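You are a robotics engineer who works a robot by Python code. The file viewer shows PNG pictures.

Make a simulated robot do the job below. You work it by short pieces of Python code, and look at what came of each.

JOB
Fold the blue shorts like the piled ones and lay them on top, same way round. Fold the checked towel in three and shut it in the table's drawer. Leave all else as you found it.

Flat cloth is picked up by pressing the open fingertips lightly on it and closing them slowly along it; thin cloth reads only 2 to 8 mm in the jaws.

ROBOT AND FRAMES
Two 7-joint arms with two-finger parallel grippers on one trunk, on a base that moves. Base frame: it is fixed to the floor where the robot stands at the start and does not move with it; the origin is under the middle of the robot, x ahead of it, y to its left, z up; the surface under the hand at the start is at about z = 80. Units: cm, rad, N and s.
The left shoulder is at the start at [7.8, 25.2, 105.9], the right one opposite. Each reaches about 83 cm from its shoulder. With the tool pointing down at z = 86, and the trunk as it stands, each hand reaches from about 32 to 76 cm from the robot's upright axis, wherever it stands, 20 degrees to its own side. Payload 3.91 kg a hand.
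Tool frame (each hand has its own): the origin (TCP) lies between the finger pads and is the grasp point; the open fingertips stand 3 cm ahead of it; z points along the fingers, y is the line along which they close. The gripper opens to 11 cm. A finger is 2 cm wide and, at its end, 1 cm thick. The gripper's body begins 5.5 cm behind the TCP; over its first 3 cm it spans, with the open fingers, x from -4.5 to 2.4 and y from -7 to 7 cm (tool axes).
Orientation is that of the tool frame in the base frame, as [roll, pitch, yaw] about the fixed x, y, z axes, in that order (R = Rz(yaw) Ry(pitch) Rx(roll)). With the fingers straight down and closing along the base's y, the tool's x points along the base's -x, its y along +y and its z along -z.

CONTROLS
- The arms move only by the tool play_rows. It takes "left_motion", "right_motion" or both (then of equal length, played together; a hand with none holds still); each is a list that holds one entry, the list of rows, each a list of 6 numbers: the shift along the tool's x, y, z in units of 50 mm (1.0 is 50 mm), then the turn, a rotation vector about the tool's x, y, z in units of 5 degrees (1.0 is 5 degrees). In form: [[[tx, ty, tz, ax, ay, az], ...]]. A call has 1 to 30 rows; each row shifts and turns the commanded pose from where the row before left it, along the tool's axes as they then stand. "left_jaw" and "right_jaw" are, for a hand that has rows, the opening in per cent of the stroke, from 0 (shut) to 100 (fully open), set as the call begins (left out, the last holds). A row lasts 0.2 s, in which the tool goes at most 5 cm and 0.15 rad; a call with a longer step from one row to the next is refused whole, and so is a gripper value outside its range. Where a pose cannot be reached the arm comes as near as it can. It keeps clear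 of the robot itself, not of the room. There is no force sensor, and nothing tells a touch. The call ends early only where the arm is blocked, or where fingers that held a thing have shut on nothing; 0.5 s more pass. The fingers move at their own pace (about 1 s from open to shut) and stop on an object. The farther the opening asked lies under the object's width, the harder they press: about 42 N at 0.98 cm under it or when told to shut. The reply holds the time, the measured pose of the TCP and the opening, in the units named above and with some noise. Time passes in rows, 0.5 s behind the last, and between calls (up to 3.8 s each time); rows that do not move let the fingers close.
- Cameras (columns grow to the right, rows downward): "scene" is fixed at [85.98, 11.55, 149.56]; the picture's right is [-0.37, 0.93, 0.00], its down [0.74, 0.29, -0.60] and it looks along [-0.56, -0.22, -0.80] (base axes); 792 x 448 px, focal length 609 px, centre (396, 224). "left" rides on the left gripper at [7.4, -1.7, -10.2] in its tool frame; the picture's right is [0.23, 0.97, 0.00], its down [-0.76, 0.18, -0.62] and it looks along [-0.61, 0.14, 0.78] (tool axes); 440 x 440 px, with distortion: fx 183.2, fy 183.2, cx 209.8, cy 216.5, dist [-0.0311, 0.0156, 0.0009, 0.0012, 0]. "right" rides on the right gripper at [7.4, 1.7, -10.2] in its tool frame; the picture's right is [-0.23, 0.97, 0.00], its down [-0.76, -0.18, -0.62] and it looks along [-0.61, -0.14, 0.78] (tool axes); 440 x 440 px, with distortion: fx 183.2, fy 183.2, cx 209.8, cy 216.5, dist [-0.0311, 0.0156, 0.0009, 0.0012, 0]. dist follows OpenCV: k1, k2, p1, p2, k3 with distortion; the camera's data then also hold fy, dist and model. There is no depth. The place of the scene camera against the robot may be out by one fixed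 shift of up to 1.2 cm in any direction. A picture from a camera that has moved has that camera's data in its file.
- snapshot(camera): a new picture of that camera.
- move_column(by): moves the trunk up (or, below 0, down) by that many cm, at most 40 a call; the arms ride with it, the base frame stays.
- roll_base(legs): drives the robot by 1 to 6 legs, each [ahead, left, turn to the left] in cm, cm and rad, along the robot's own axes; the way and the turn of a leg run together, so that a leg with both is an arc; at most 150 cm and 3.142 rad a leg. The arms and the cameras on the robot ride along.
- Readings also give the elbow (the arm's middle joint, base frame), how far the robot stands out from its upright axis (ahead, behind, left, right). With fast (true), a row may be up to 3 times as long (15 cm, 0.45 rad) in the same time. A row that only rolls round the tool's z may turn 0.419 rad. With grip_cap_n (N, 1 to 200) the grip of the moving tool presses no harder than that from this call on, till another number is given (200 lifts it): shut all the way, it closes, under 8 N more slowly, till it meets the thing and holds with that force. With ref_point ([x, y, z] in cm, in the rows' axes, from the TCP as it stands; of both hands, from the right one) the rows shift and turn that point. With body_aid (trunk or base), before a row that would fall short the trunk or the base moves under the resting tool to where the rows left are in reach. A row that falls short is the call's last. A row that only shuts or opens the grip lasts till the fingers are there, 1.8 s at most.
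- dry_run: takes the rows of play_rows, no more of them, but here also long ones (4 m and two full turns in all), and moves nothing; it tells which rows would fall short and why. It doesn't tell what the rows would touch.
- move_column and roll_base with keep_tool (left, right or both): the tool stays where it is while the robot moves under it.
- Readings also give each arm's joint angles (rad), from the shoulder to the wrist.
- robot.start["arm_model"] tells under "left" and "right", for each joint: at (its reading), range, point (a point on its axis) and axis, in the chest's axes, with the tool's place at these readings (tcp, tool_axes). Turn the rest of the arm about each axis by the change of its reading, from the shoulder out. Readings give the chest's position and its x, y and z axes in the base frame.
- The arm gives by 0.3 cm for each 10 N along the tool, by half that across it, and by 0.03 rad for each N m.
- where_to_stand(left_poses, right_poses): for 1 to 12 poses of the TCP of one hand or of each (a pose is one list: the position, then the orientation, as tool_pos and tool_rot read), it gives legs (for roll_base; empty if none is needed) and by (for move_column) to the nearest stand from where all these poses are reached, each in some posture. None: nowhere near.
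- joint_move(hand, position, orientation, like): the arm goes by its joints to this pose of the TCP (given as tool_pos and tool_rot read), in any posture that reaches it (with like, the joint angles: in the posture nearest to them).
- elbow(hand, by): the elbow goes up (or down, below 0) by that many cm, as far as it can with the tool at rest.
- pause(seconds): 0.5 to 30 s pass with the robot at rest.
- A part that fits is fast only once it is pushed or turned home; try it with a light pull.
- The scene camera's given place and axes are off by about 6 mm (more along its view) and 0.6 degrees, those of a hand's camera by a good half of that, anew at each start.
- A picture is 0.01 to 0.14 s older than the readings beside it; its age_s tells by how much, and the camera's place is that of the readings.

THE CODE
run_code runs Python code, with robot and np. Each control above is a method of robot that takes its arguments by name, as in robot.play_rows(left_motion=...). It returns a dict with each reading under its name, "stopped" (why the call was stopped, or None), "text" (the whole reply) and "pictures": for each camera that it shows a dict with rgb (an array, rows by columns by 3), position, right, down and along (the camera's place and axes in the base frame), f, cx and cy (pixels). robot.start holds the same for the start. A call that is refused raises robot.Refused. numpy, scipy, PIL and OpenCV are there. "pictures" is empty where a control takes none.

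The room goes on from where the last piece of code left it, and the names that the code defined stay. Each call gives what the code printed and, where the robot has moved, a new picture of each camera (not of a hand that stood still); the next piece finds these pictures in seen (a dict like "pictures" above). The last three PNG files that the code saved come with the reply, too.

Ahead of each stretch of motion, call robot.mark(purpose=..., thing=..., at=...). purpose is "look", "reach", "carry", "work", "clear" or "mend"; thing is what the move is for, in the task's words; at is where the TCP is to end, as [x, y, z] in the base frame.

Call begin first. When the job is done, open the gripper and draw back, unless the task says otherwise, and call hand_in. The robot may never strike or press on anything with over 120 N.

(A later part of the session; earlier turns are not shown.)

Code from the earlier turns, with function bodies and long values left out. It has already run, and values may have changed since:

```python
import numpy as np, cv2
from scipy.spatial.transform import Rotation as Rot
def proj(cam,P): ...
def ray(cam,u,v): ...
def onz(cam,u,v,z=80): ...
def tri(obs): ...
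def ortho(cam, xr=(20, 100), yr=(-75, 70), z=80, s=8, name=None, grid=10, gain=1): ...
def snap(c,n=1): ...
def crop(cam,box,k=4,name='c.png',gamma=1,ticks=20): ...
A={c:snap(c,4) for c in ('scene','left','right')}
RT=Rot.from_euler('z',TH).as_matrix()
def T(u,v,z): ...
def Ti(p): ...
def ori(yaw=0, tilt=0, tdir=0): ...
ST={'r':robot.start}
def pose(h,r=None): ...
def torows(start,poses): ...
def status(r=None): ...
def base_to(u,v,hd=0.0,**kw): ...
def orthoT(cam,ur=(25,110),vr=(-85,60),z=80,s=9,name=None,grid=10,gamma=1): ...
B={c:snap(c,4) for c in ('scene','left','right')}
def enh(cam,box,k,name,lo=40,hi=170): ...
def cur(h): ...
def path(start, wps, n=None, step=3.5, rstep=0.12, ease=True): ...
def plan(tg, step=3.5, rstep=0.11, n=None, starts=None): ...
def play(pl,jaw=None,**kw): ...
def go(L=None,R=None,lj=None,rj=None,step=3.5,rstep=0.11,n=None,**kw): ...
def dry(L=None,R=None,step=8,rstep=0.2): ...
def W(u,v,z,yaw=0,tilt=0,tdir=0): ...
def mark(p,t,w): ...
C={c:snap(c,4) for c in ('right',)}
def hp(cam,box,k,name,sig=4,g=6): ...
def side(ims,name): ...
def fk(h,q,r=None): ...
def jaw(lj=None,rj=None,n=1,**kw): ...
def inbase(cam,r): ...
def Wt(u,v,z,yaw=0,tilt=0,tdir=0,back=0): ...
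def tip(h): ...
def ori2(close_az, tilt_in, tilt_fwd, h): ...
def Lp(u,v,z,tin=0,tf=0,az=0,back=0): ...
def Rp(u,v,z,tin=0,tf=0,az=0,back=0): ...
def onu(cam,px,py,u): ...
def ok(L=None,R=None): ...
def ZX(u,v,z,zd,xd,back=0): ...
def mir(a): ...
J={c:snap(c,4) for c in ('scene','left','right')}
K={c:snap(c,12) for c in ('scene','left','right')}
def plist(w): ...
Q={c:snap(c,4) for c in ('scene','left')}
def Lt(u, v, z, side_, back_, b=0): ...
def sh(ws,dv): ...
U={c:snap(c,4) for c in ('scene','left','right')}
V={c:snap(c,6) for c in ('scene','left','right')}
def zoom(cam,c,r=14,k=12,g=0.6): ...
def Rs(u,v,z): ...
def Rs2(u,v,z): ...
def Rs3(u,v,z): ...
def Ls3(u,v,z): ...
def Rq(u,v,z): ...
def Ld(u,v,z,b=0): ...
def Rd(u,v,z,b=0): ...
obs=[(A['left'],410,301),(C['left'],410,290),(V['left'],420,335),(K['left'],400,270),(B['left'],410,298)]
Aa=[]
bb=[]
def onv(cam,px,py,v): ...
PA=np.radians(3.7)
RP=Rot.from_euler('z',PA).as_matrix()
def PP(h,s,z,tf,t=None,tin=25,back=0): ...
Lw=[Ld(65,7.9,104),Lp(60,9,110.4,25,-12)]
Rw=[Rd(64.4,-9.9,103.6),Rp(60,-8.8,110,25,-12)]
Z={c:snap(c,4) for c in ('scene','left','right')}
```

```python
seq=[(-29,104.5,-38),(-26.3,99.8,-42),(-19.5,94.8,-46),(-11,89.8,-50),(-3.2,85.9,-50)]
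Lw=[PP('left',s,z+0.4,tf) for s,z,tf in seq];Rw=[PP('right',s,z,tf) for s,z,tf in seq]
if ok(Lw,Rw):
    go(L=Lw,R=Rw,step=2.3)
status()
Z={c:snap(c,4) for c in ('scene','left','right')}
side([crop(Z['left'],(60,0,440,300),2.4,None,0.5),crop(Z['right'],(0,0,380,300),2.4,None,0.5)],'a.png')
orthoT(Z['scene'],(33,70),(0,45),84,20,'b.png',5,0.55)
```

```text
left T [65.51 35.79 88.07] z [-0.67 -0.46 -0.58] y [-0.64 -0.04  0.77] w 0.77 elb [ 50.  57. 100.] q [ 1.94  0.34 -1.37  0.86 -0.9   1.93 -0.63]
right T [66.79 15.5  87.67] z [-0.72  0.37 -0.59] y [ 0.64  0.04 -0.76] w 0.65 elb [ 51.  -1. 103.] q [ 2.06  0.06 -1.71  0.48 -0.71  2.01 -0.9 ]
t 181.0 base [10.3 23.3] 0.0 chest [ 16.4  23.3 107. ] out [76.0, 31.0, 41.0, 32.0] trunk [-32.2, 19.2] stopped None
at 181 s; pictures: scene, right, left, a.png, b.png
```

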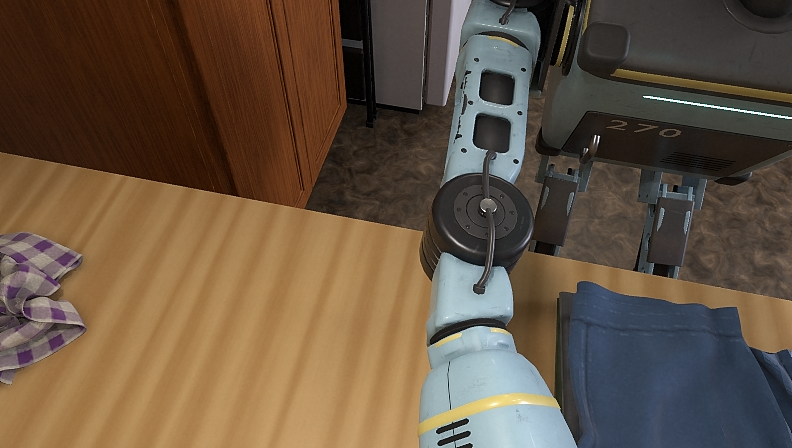

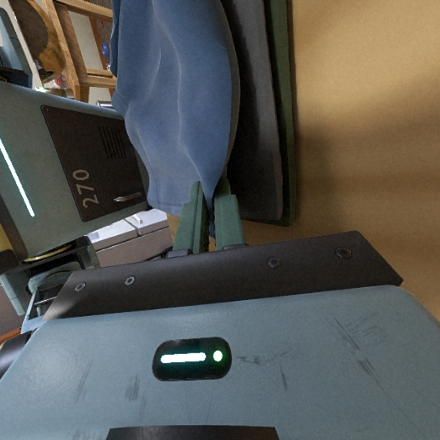

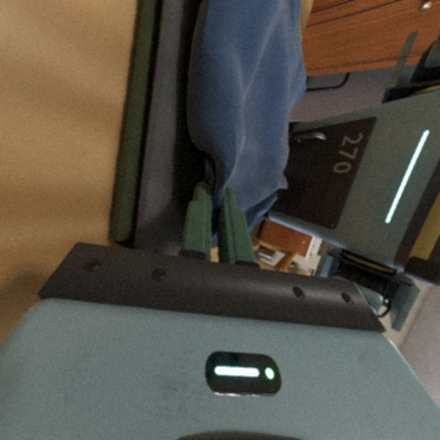

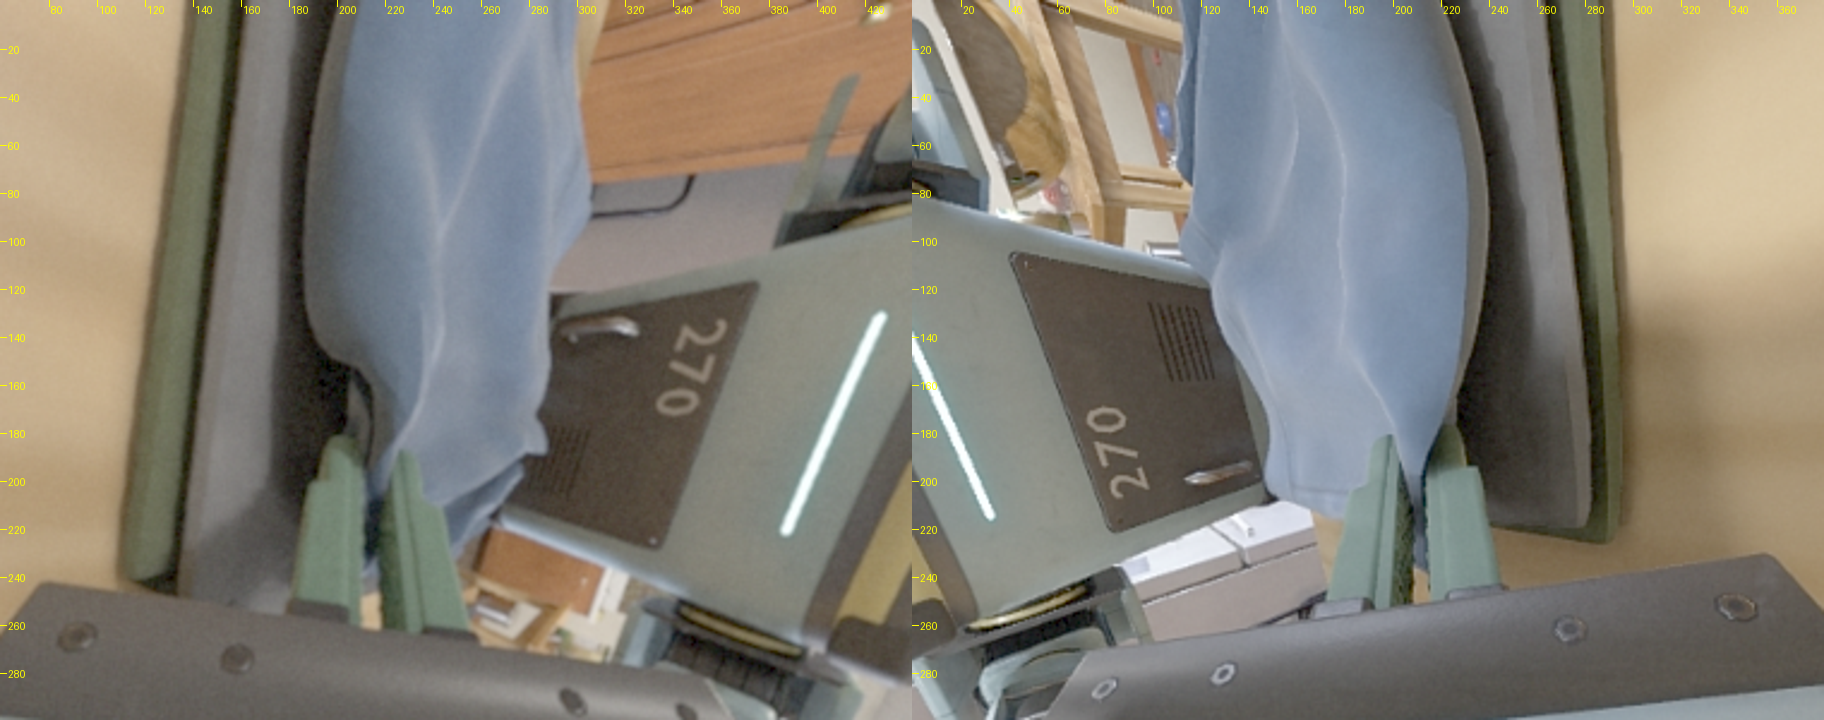

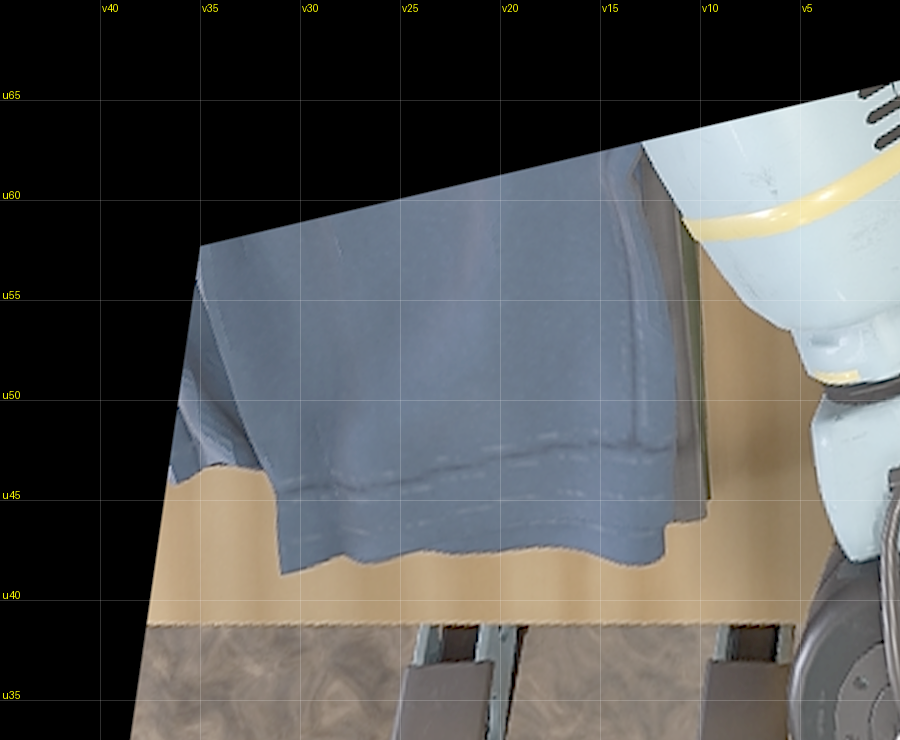

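```python
Lw=[PP('left',-2.6,86.2,-47,t=7.7)];Rw=[PP('right',-2.6,85.8,-47,t=-10.1)]
Lw2=[PP('left',-2.6,86.2,-42,t=7.7,back=4),PP('left',-1,96,-15,t=12),Lp(58,36,110,10,0)]
Rw2=[PP('right',-2.6,85.8,-42,t=-10.1,back=4),PP('right',-1,96,-15,t=-15),Rp(60,-2,106,15,0)]
if ok(Lw+Lw2,Rw+Rw2):
    go(L=Lw,R=Rw,n=3)
    mark('clear','blue shorts',Rw2[-1])
    jaw(lj=30,rj=30)
    go(L=Lw2,R=Rw2,step=2.8)
status()
AA={c:snap(c,6) for c in ('scene','left','right')}
side([orthoT(AA[c],(33,75),(3,48),84.5,14,None,5,0.55) for c in ('left','right','scene')],'a.png')
```

```text
t 182.9 widths 3.28 3.26 z 88.1 87.64
left T [ 57.97  36.54 113.03] z [ 0.   -0.17 -0.98] y [-1. -0. -0.] w 3.28 elb [ 45.  64. 118.] q [ 2.52  0.57 -1.3   1.63 -1.12  1.85 -0.35]
right T [ 59.98  -2.83 108.92] z [-0.    0.26 -0.97] y [1. 0. 0.] w 3.26 elb [ 38. -27. 117.] q [ 2.67  0.92 -1.66  1.68 -1.02  1.68 -0.74]
t 187.0 base [10.3 23.3] 0.0 chest [ 16.4  23.3 107. ] out [55.0, 31.0, 48.0, 57.0] trunk [-32.2, 19.2] stopped None
at 187 s; pictures: scene, right, left, a.png
```

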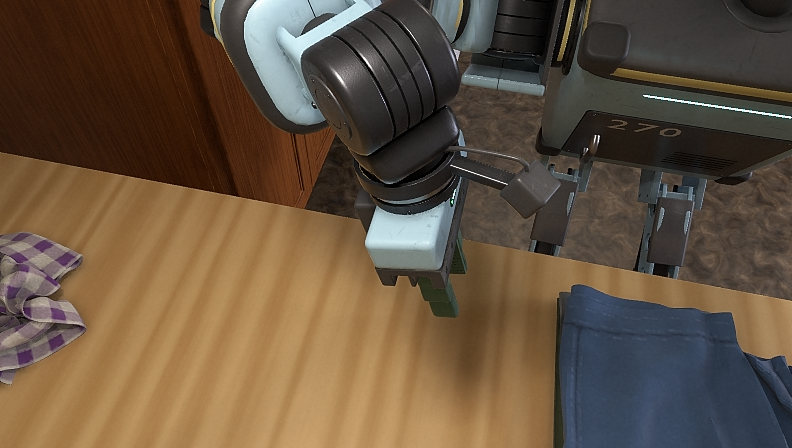

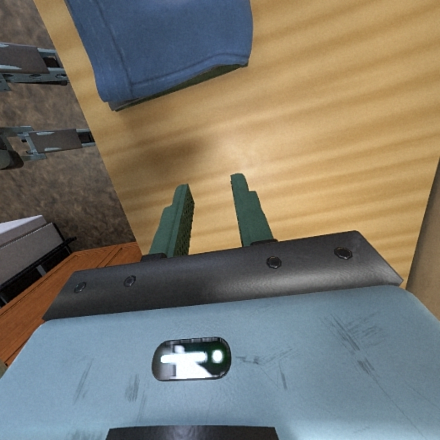

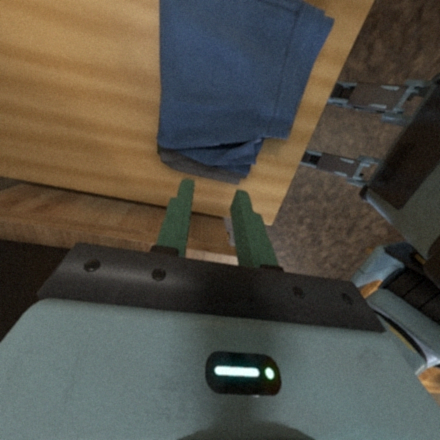

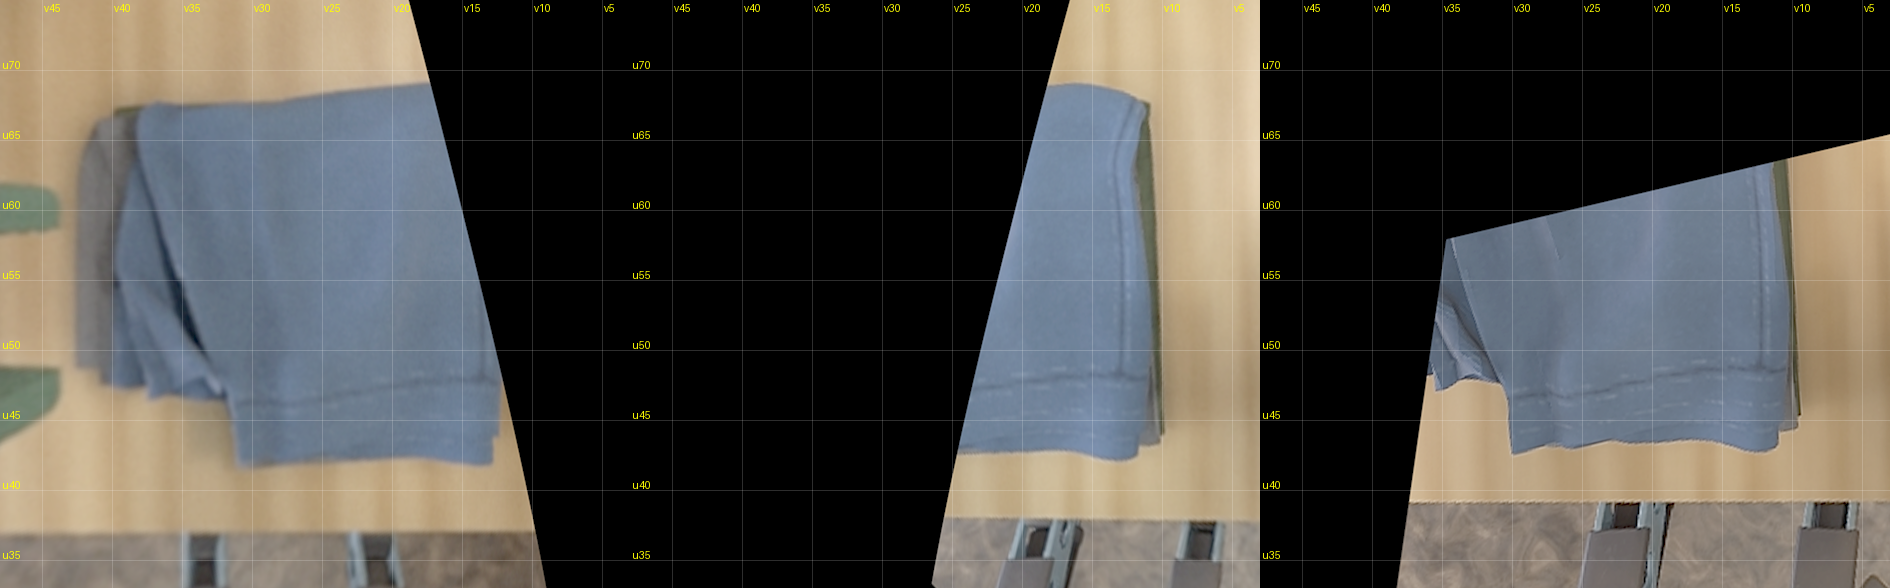

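```python
AA['left']=snap('left',12)
side([crop(AA['left'],(140,0,345,200),5,None,0.5),crop(AA['scene'],(690,290,792,448),6,None,0.5)],'a.png')
crop(AA['right'],(60,0,270,130),6,'b.png',0.5)
```

```text
at 187 s; pictures: a.png, b.png
```

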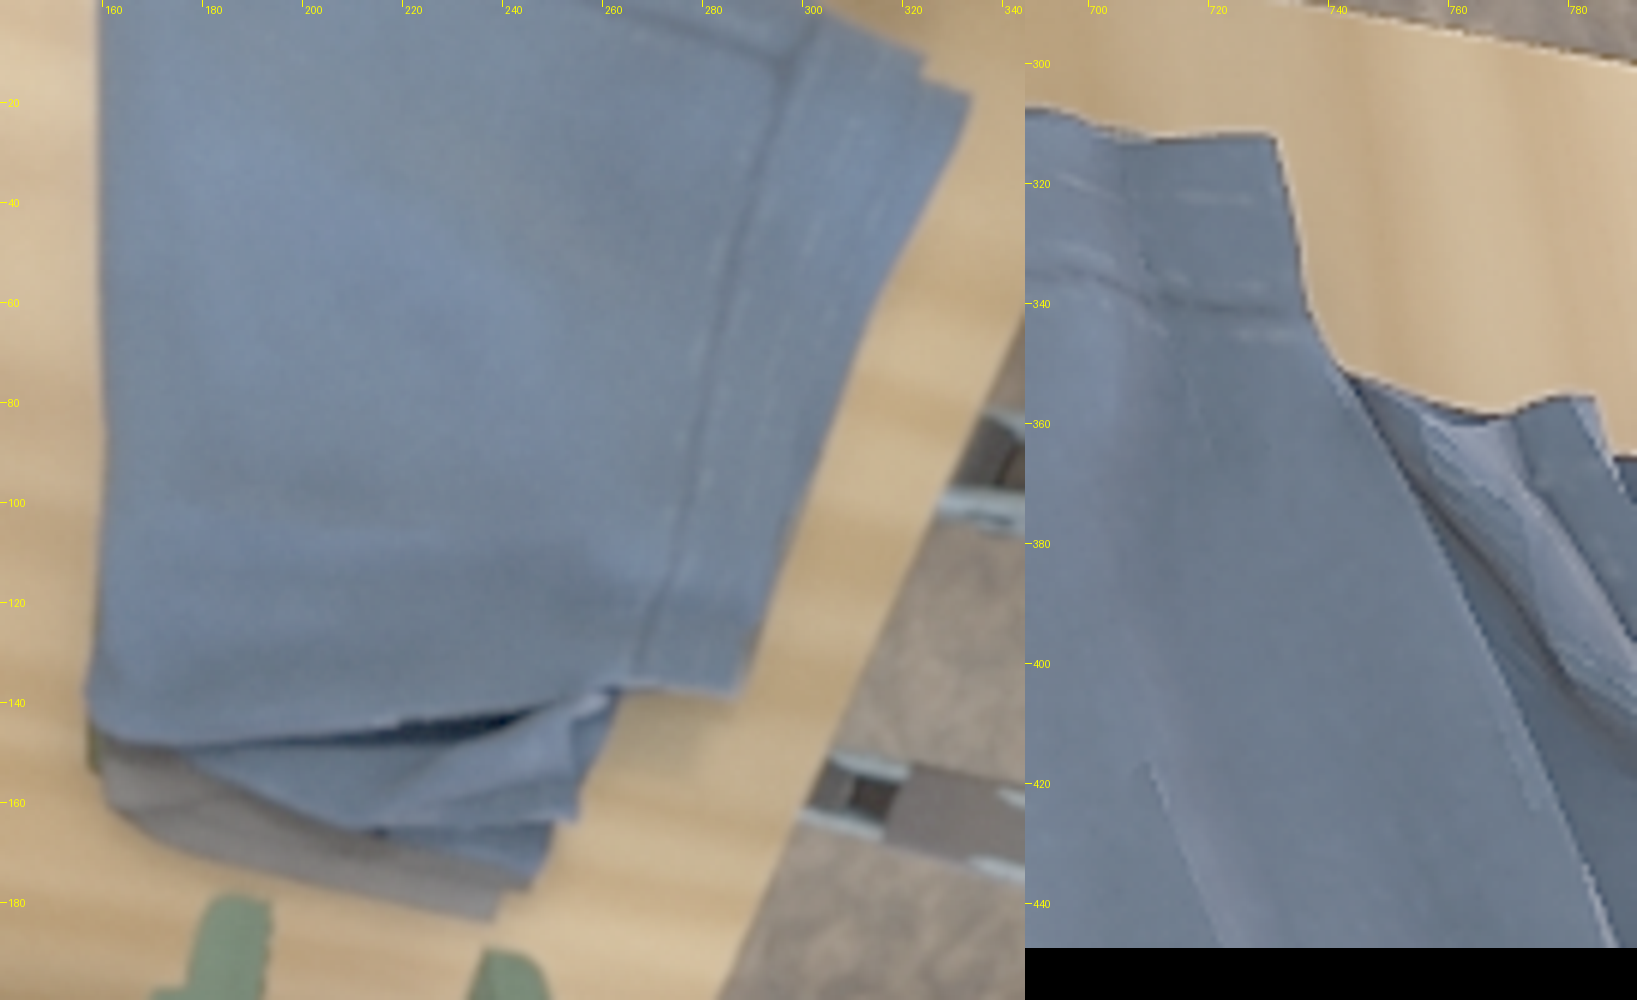

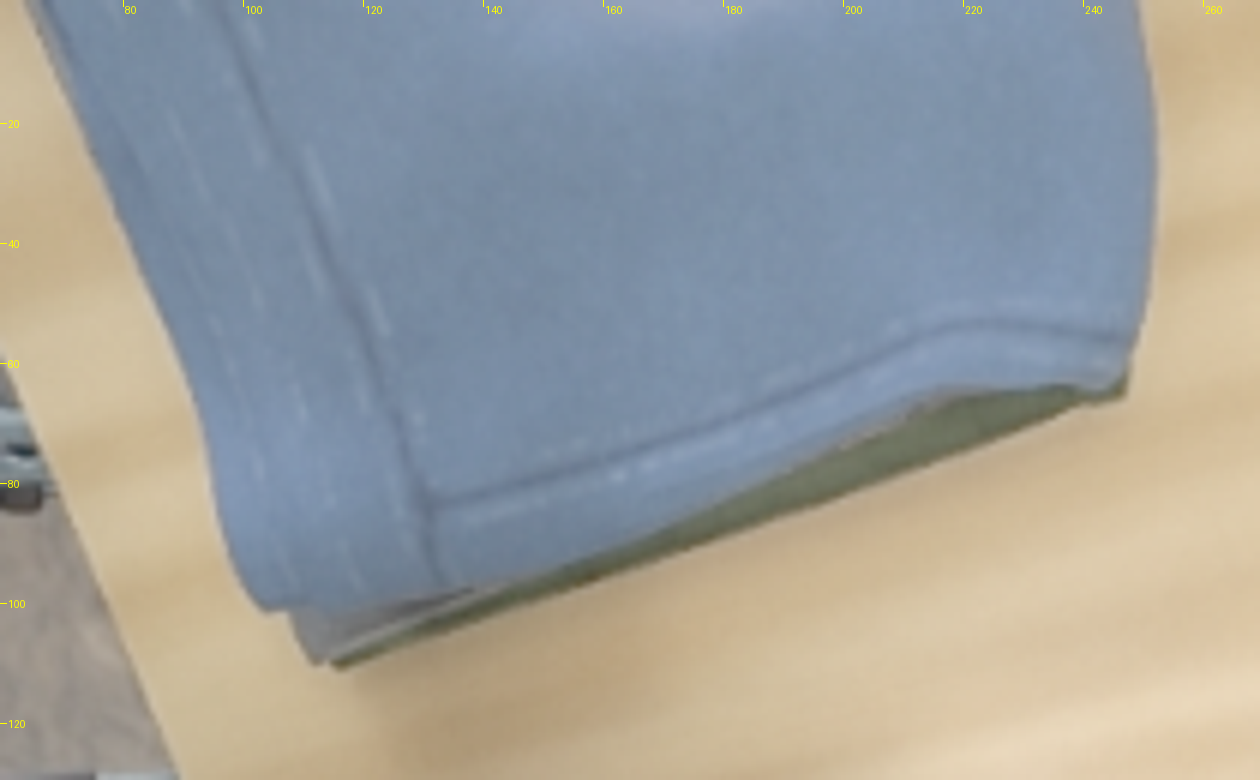

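```python
mark('reach','checked towel',Rp(61,-47,106,15,0))
base_to(11,-22);status()
BB={c:snap(c,8) for c in ('scene','right')}
side([orthoT(BB['right'],(42,74),(-80,-44),81,24,None,2,0.7),orthoT(BB['scene'],(42,74),(-80,-44),81,24,None,2,0.7)],'a.png')
```

```text
left T [ 58.68  -8.61 112.97] z [ 0.   -0.18 -0.98] y [-1. -0. -0.] w 3.28 elb [ 46.  19. 118.] q [ 2.52  0.57 -1.3   1.63 -1.12  1.85 -0.35]
right T [ 60.55 -47.98 108.91] z [ 0.    0.26 -0.97] y [ 1. -0.  0.] w 3.26 elb [ 38. -72. 117.] q [ 2.67  0.92 -1.66  1.67 -1.02  1.68 -0.74]
t 195.0 base [ 11.  -21.7] -0.003 chest [ 17.1 -21.7 107. ] out [55.0, 31.0, 48.0, 57.0] trunk [-32.2, 19.2] stopped None
at 195 s; pictures: scene, right, left, a.png
```

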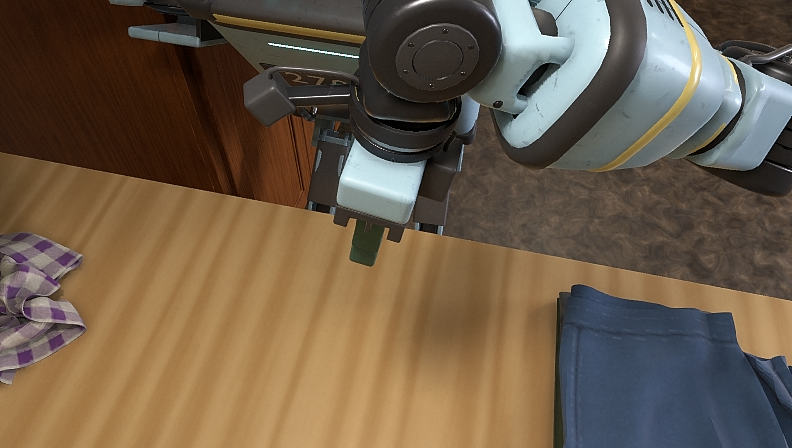

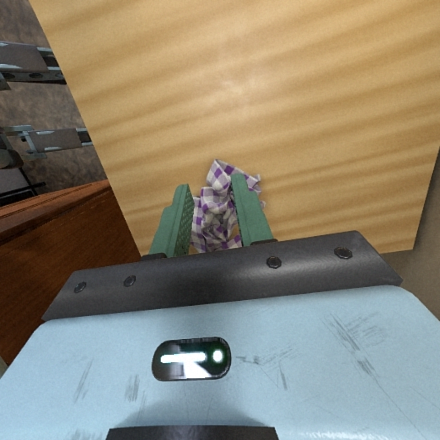

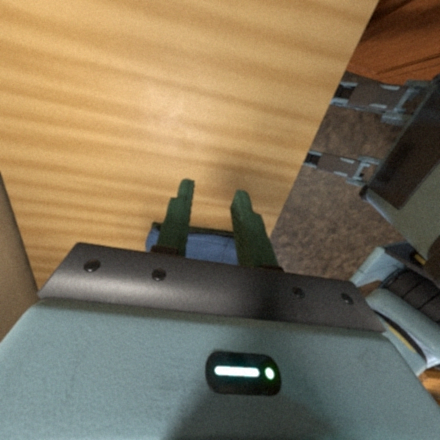

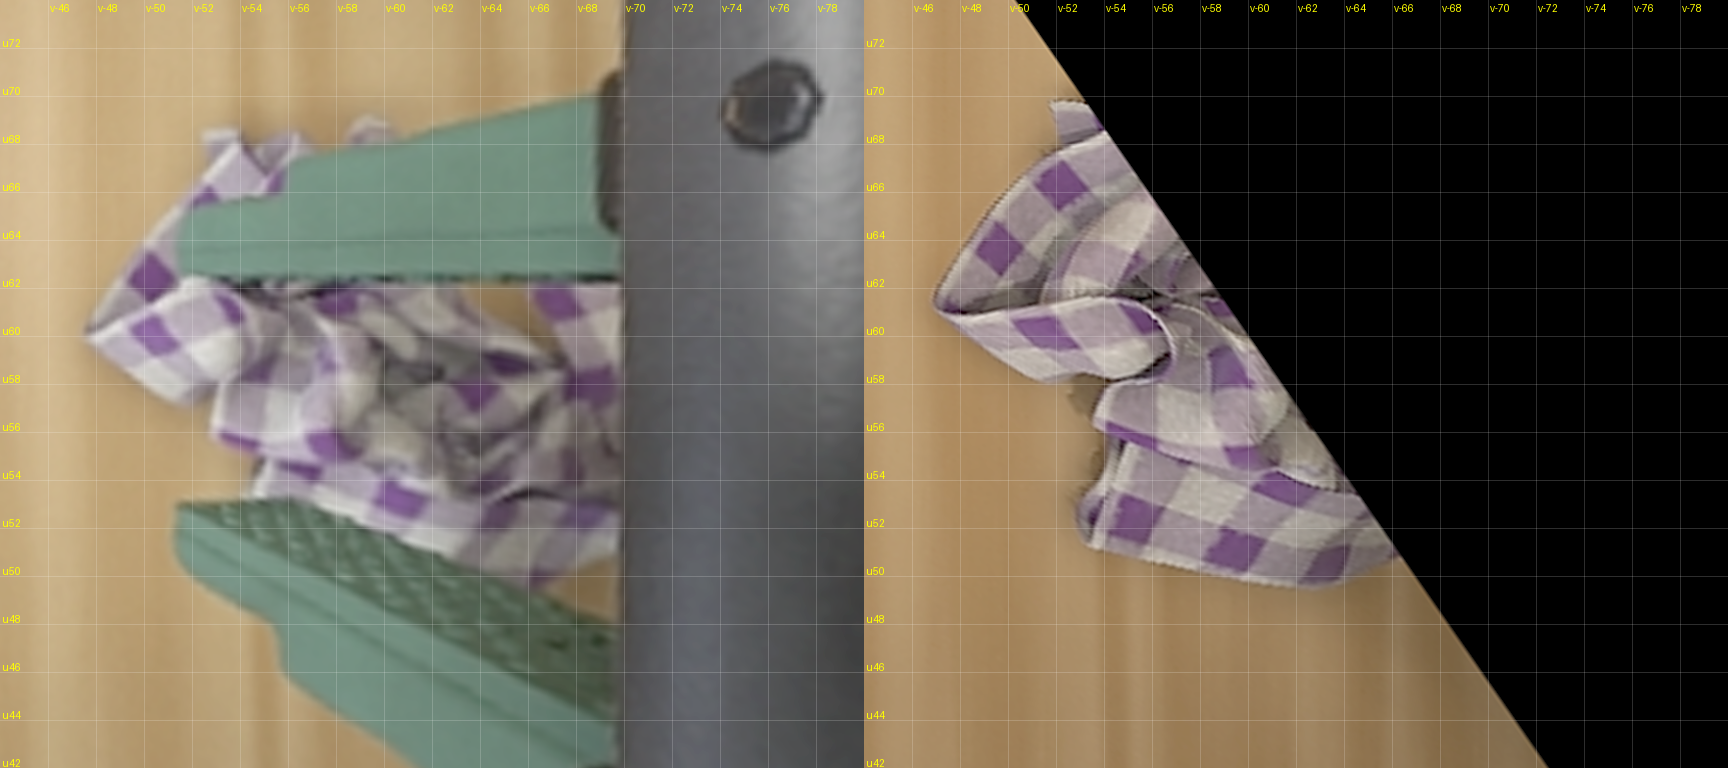

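```python
w=Rp(58,-67,95,18,0)
if ok(R=[w]): go(R=[w],rj=100)
status()
CC={c:snap(c,10) for c in ('right',)}
orthoT(CC['right'],(42,74),(-82,-44),81,28,'a.png',2,0.75)
crop(CC['right'],(110,40,320,260),5,'b.png',0.75)
```

```text
STOPPED stopped in row 4 (right hand): the arm was blocked; the commanded pose is now the measured one
clock: 196.2
left_tool_pos: [59.5, 0.06, 112.9]
left_tool_rot: [-3.141, -0.176, -1.424]
left_width: 3.28
left_joint angles: [2.515, 0.574, -1.295, 1.634, -1.122, 1.847, -0.354]
left_elbow: [42.69, 25.51, 117.58]
right_tool_pos: [67.13, -43.05, 106.42]
right_tool_rot: [-3.135, -0.277, 1.712]
right_width: 10.98
right_joint angles: [2.628, 1.038, -1.66, 1.705, -1.056, 1.688, -0.824]
right_elbow: [46.29, -68.12, 114.9]
right joints allow a turn about the tool's z of: [3.84, -2.269]
trunk travel left (down, up): [-32.2, 19.2]
robot x, y, heading: [14.04, -19.82, 0.143]
stands out: [56.0, 31.0, 48.0, 59.0]
chest position: [20.21, -18.97, 107.01]
chest axes: [[0.8347, 0.1202, -0.5374], [-0.1429, 0.9897, -0.0006], [0.5318, 0.0773, 0.8433]]
stopped in row 4 (right hand): the arm was blocked; the commanded pose is now the measured one
right off by [ 2.15 15.57  8.57] 0.038
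left T [ 58.88  -8.6  112.9 ] z [ 0.   -0.18 -0.98] y [-1. -0. -0.] w 3.28 elb [ 46.  19. 118.] q [ 2.52  0.57 -1.3   1.63 -1.12  1.85 -0.35]
right T [ 60.15 -52.36 106.42] z [-0.01  0.27 -0.96] y [ 1.   -0.   -0.01] w 10.98 elb [ 36. -74. 115.] q [ 2.63  1.04 -1.66  1.7  -1.06  1.69 -0.82]
t 196.2 base [ 11.  -21.7] -0.003 chest [ 17.2 -21.7 107. ] out [56.0, 31.0, 48.0, 59.0] trunk [-32.2, 19.2] stopped stopped in row 4 (right hand): the arm was blocked; the commanded pose is now the measured one
at 196 s; pictures: scene, right, a.png, b.png
```

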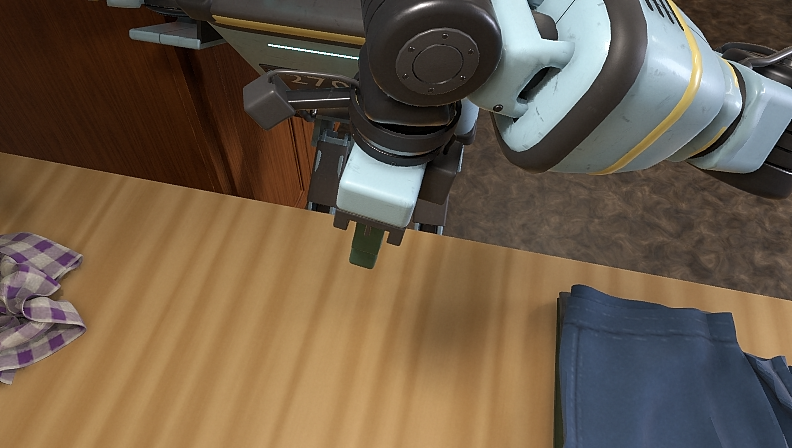

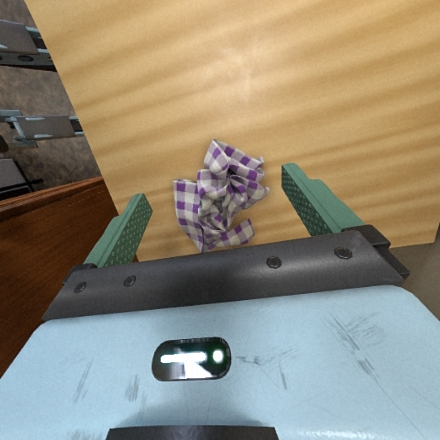

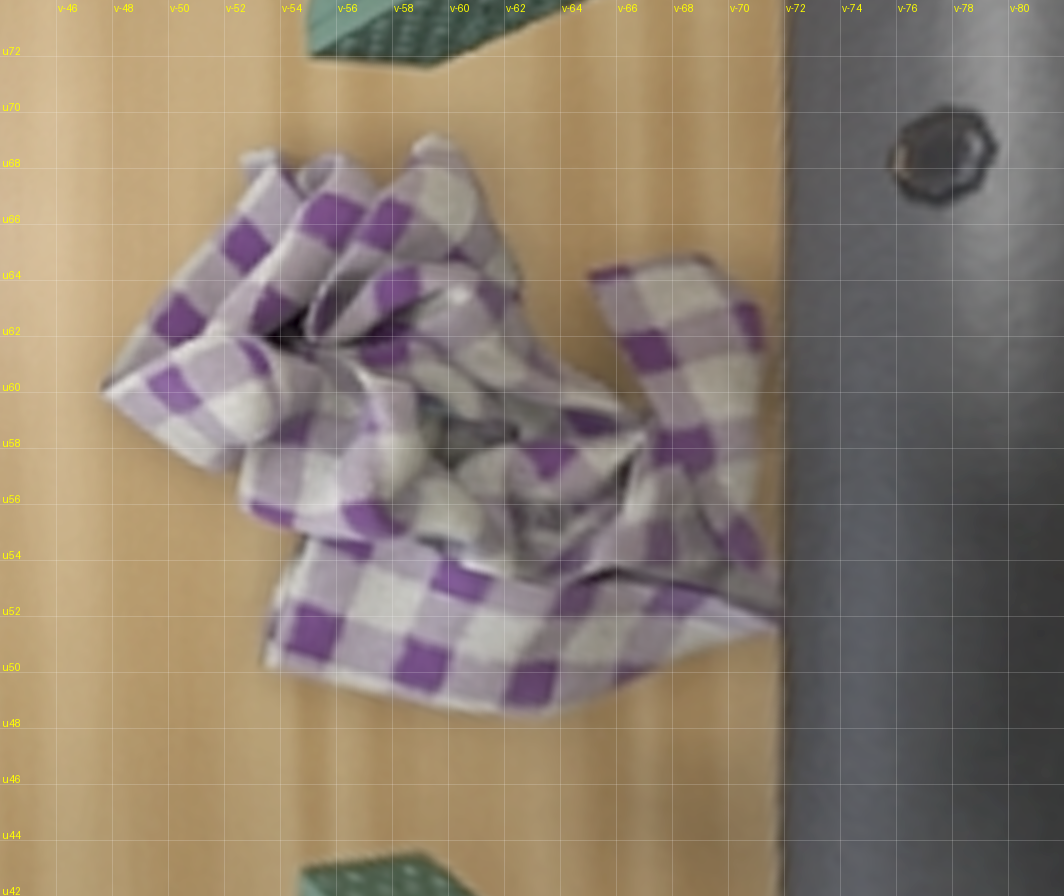

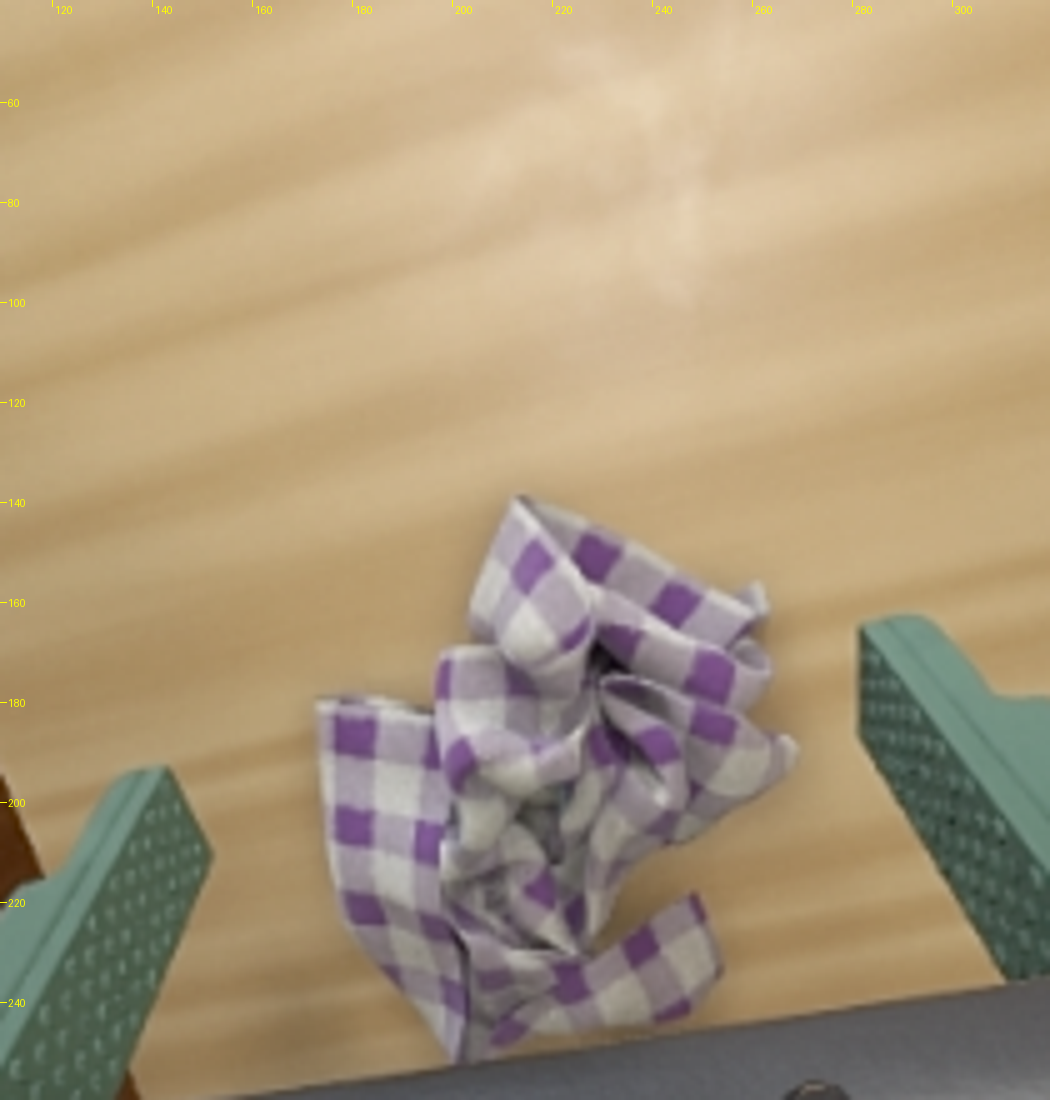

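```python
CC['scene']=snap('scene',4);CC['left']=snap('left',4)
side([crop(CC['scene'],(0,0,400,240),2.5,None,0.5),crop(BB['scene'],(0,0,400,240),2.5,None,0.5)],'a.png')
side([crop(B['right'],(0,0,220,140),4,None,0.5),crop(CC['right'],(0,150,160,440),2.5,None,0.5),crop(A['right'],(0,0,160,180),3,None,0.5)],'b.png')
p,R,pts=fk('right',ST['r']['right_joint angles']);print((pts@RT).round(1))
for px in ((236,195),(165,10),(190,75)): print(px,Ti(ray(A['scene'],*px)).round(3))
print(Ti(A['scene']['position']))
print('floor corner',Ti(onz(A['right'],132,88,0)),Ti(onz(B['right'],133,31,0)),Ti(onz(J['right'],91,88,0)),Ti(onz(Q['left'],168,35,0)),Ti(onz(U['left'],266,73,0)))
```

```text
[[ 18.9 -39.9 105.9]
 [ 18.9 -46.9 106. ]
 [ 23.3 -55.5 108.3]
 [ 36.1 -74.1 114.9]
 [ 45.  -70.4 118.6]
 [ 60.3 -57.6 124.6]
 [ 60.2 -56.1 119.4]]
(236, 195) [-0.544 -0.39  -0.743]
(165, 10) [-0.686 -0.509 -0.52 ]
(190, 75) [-0.645 -0.473 -0.6  ]
[ 86.74556731  -1.08141199 149.56      ]
floor corner [ 13.79186741 -57.50105905   0.        ] [ 13.25093628 -56.33857856   0.        ] [  7.31581147 -53.42443404   0.        ] [ 11.73088247 -54.02253093   0.        ] [ 14.12096861 -57.82880726   0.        ]
at 196 s; pictures: a.png, b.png
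```

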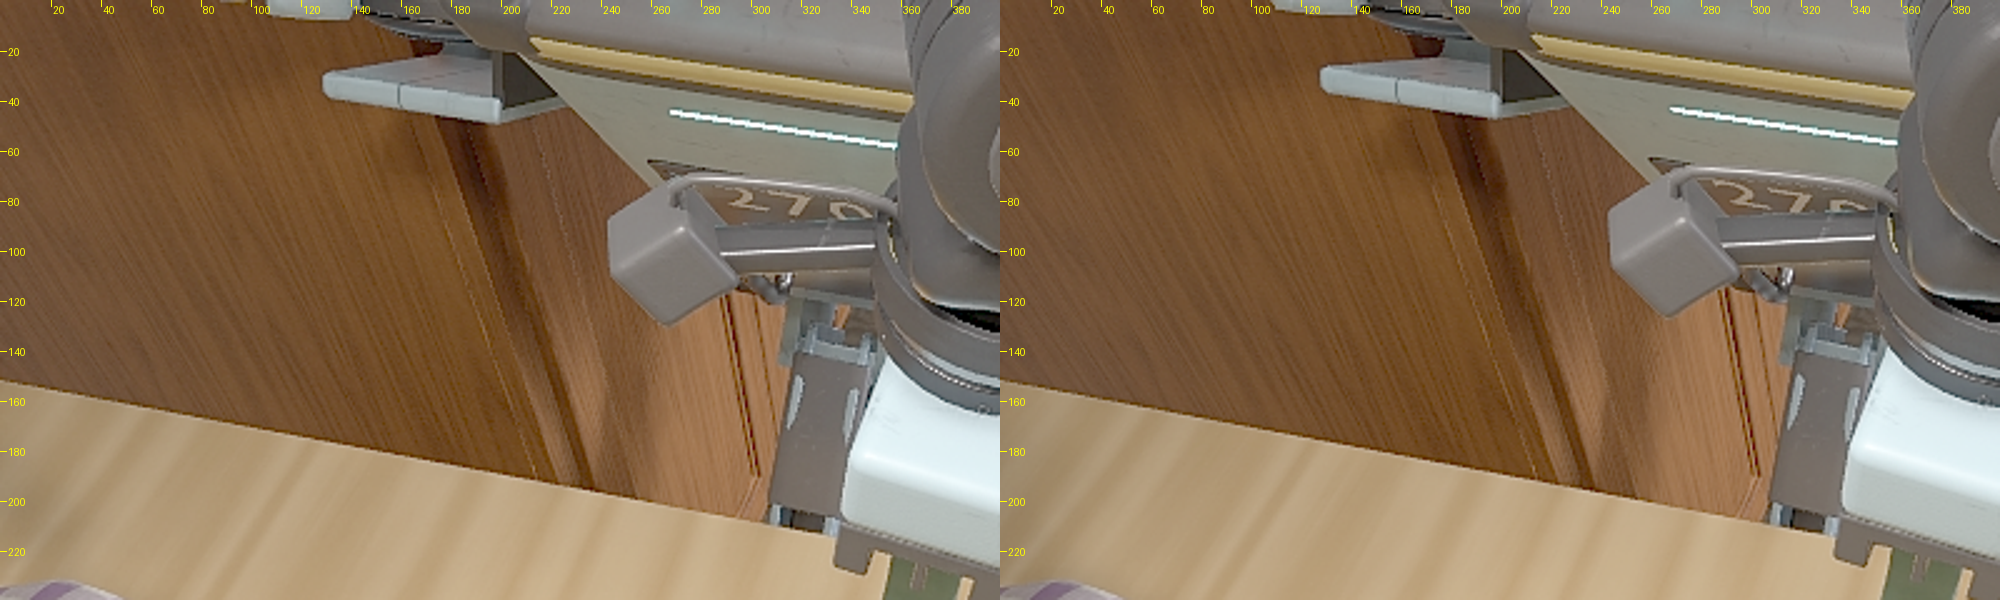

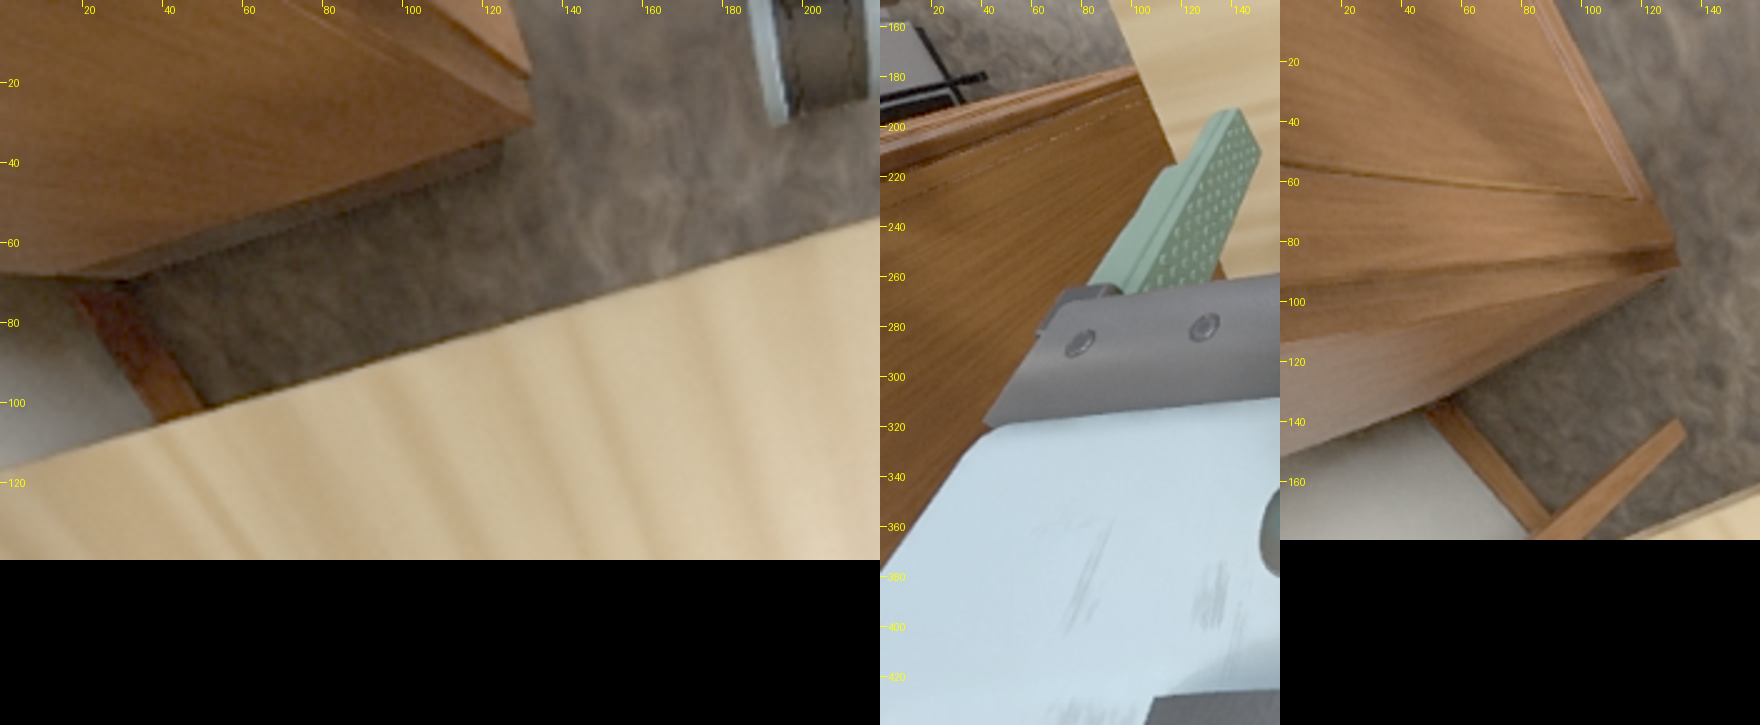

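```python
mark('mend','checked towel',Rp(65,-42,104,15,0))
base_to(16,-13);status()
def Rc(u,v,z,b=0): return Wt(u,v,z,-68,10,112,b)
Rw=[Wt(64,-58,97,-75,10,105),Rc(63.6,-66.2,80,7)]
mark('reach','checked towel',Rc(63.6,-66.2,80))
if ok(R=Rw): go(R=Rw,rj=48,step=3)
status()
DD={c:snap(c,8) for c in ('right',)}
side([orthoT(DD['right'],(50,72),(-78,-56),80.3,36,None,2,0.75),crop(DD['right'],(90,60,330,260),4,None,0.75)],'a.png')
```

```text
left T [ 63.73  -0.18 112.96] z [ 0.   -0.18 -0.98] y [-1. -0. -0.] w 3.28 elb [ 51.  27. 118.] q [ 2.52  0.57 -1.3   1.63 -1.12  1.85 -0.35]
right T [ 65.07 -43.9  106.5 ] z [-0.    0.27 -0.96] y [ 1.   -0.   -0.01] w 10.98 elb [ 41. -66. 115.] q [ 2.63  1.04 -1.66  1.7  -1.06  1.69 -0.82]
t 197.9 base [ 16.4 -13.3] 0.002 chest [ 22.1 -13.4 107. ] out [56.0, 31.0, 48.0, 59.0] trunk [-32.2, 19.2] stopped None
left T [ 63.73  -0.19 112.97] z [ 0.   -0.18 -0.98] y [-1. -0. -0.] w 3.28 elb [ 51.  27. 118.] q [ 2.52  0.57 -1.3   1.63 -1.12  1.85 -0.35]
right T [ 64.21 -67.8   89.81] z [-0.07  0.16 -0.98] y [ 0.93  0.37 -0.  ] w 5.29 elb [ 35. -70. 108.] q [ 2.36  1.32 -1.77  1.4  -1.35  1.64 -1.87]
t 200.6 base [ 16.4 -13.3] 0.002 chest [ 22.1 -13.4 107. ] out [55.0, 31.0, 48.0, 65.0] trunk [-32.2, 19.2] stopped None
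at 201 s; pictures: scene, right, left, a.png
```

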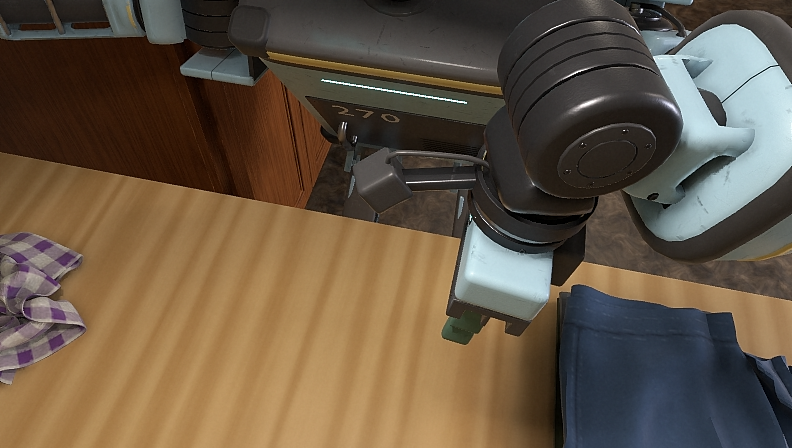

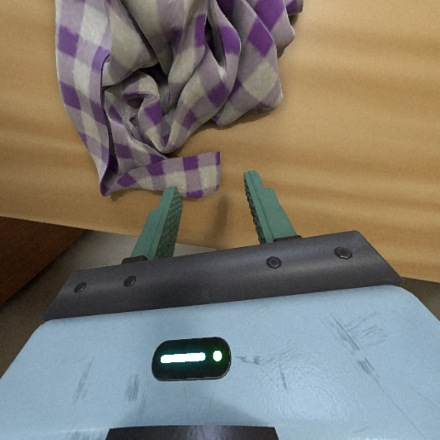

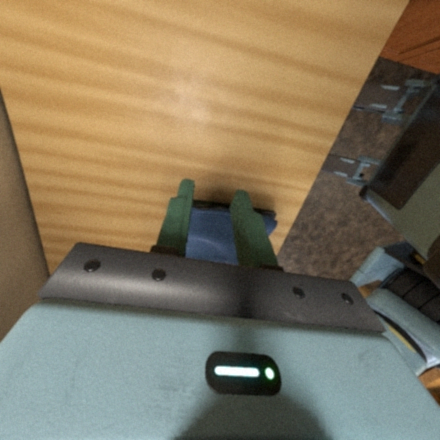

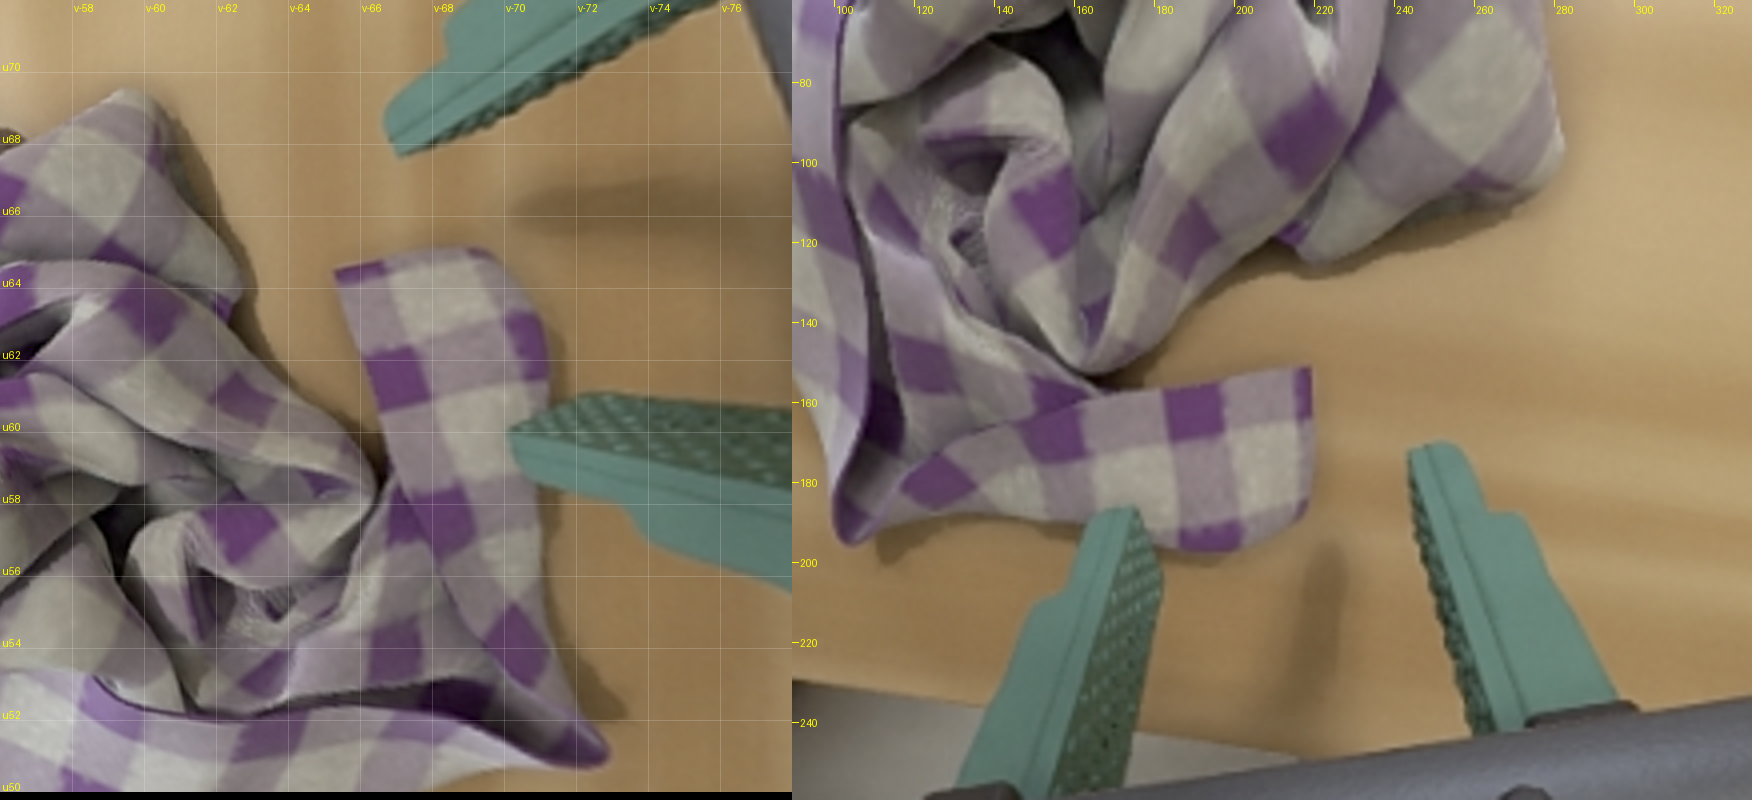

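```python
go(R=[Rc(63.3,-67.1,79.75)],step=2.4);print(tip('right'))
```

```text
right off by [ 0.01 -0.    0.36] 0.004
[ 63.2965954  -67.10758535  80.10583945]
at 202 s; pictures: scene, right
```

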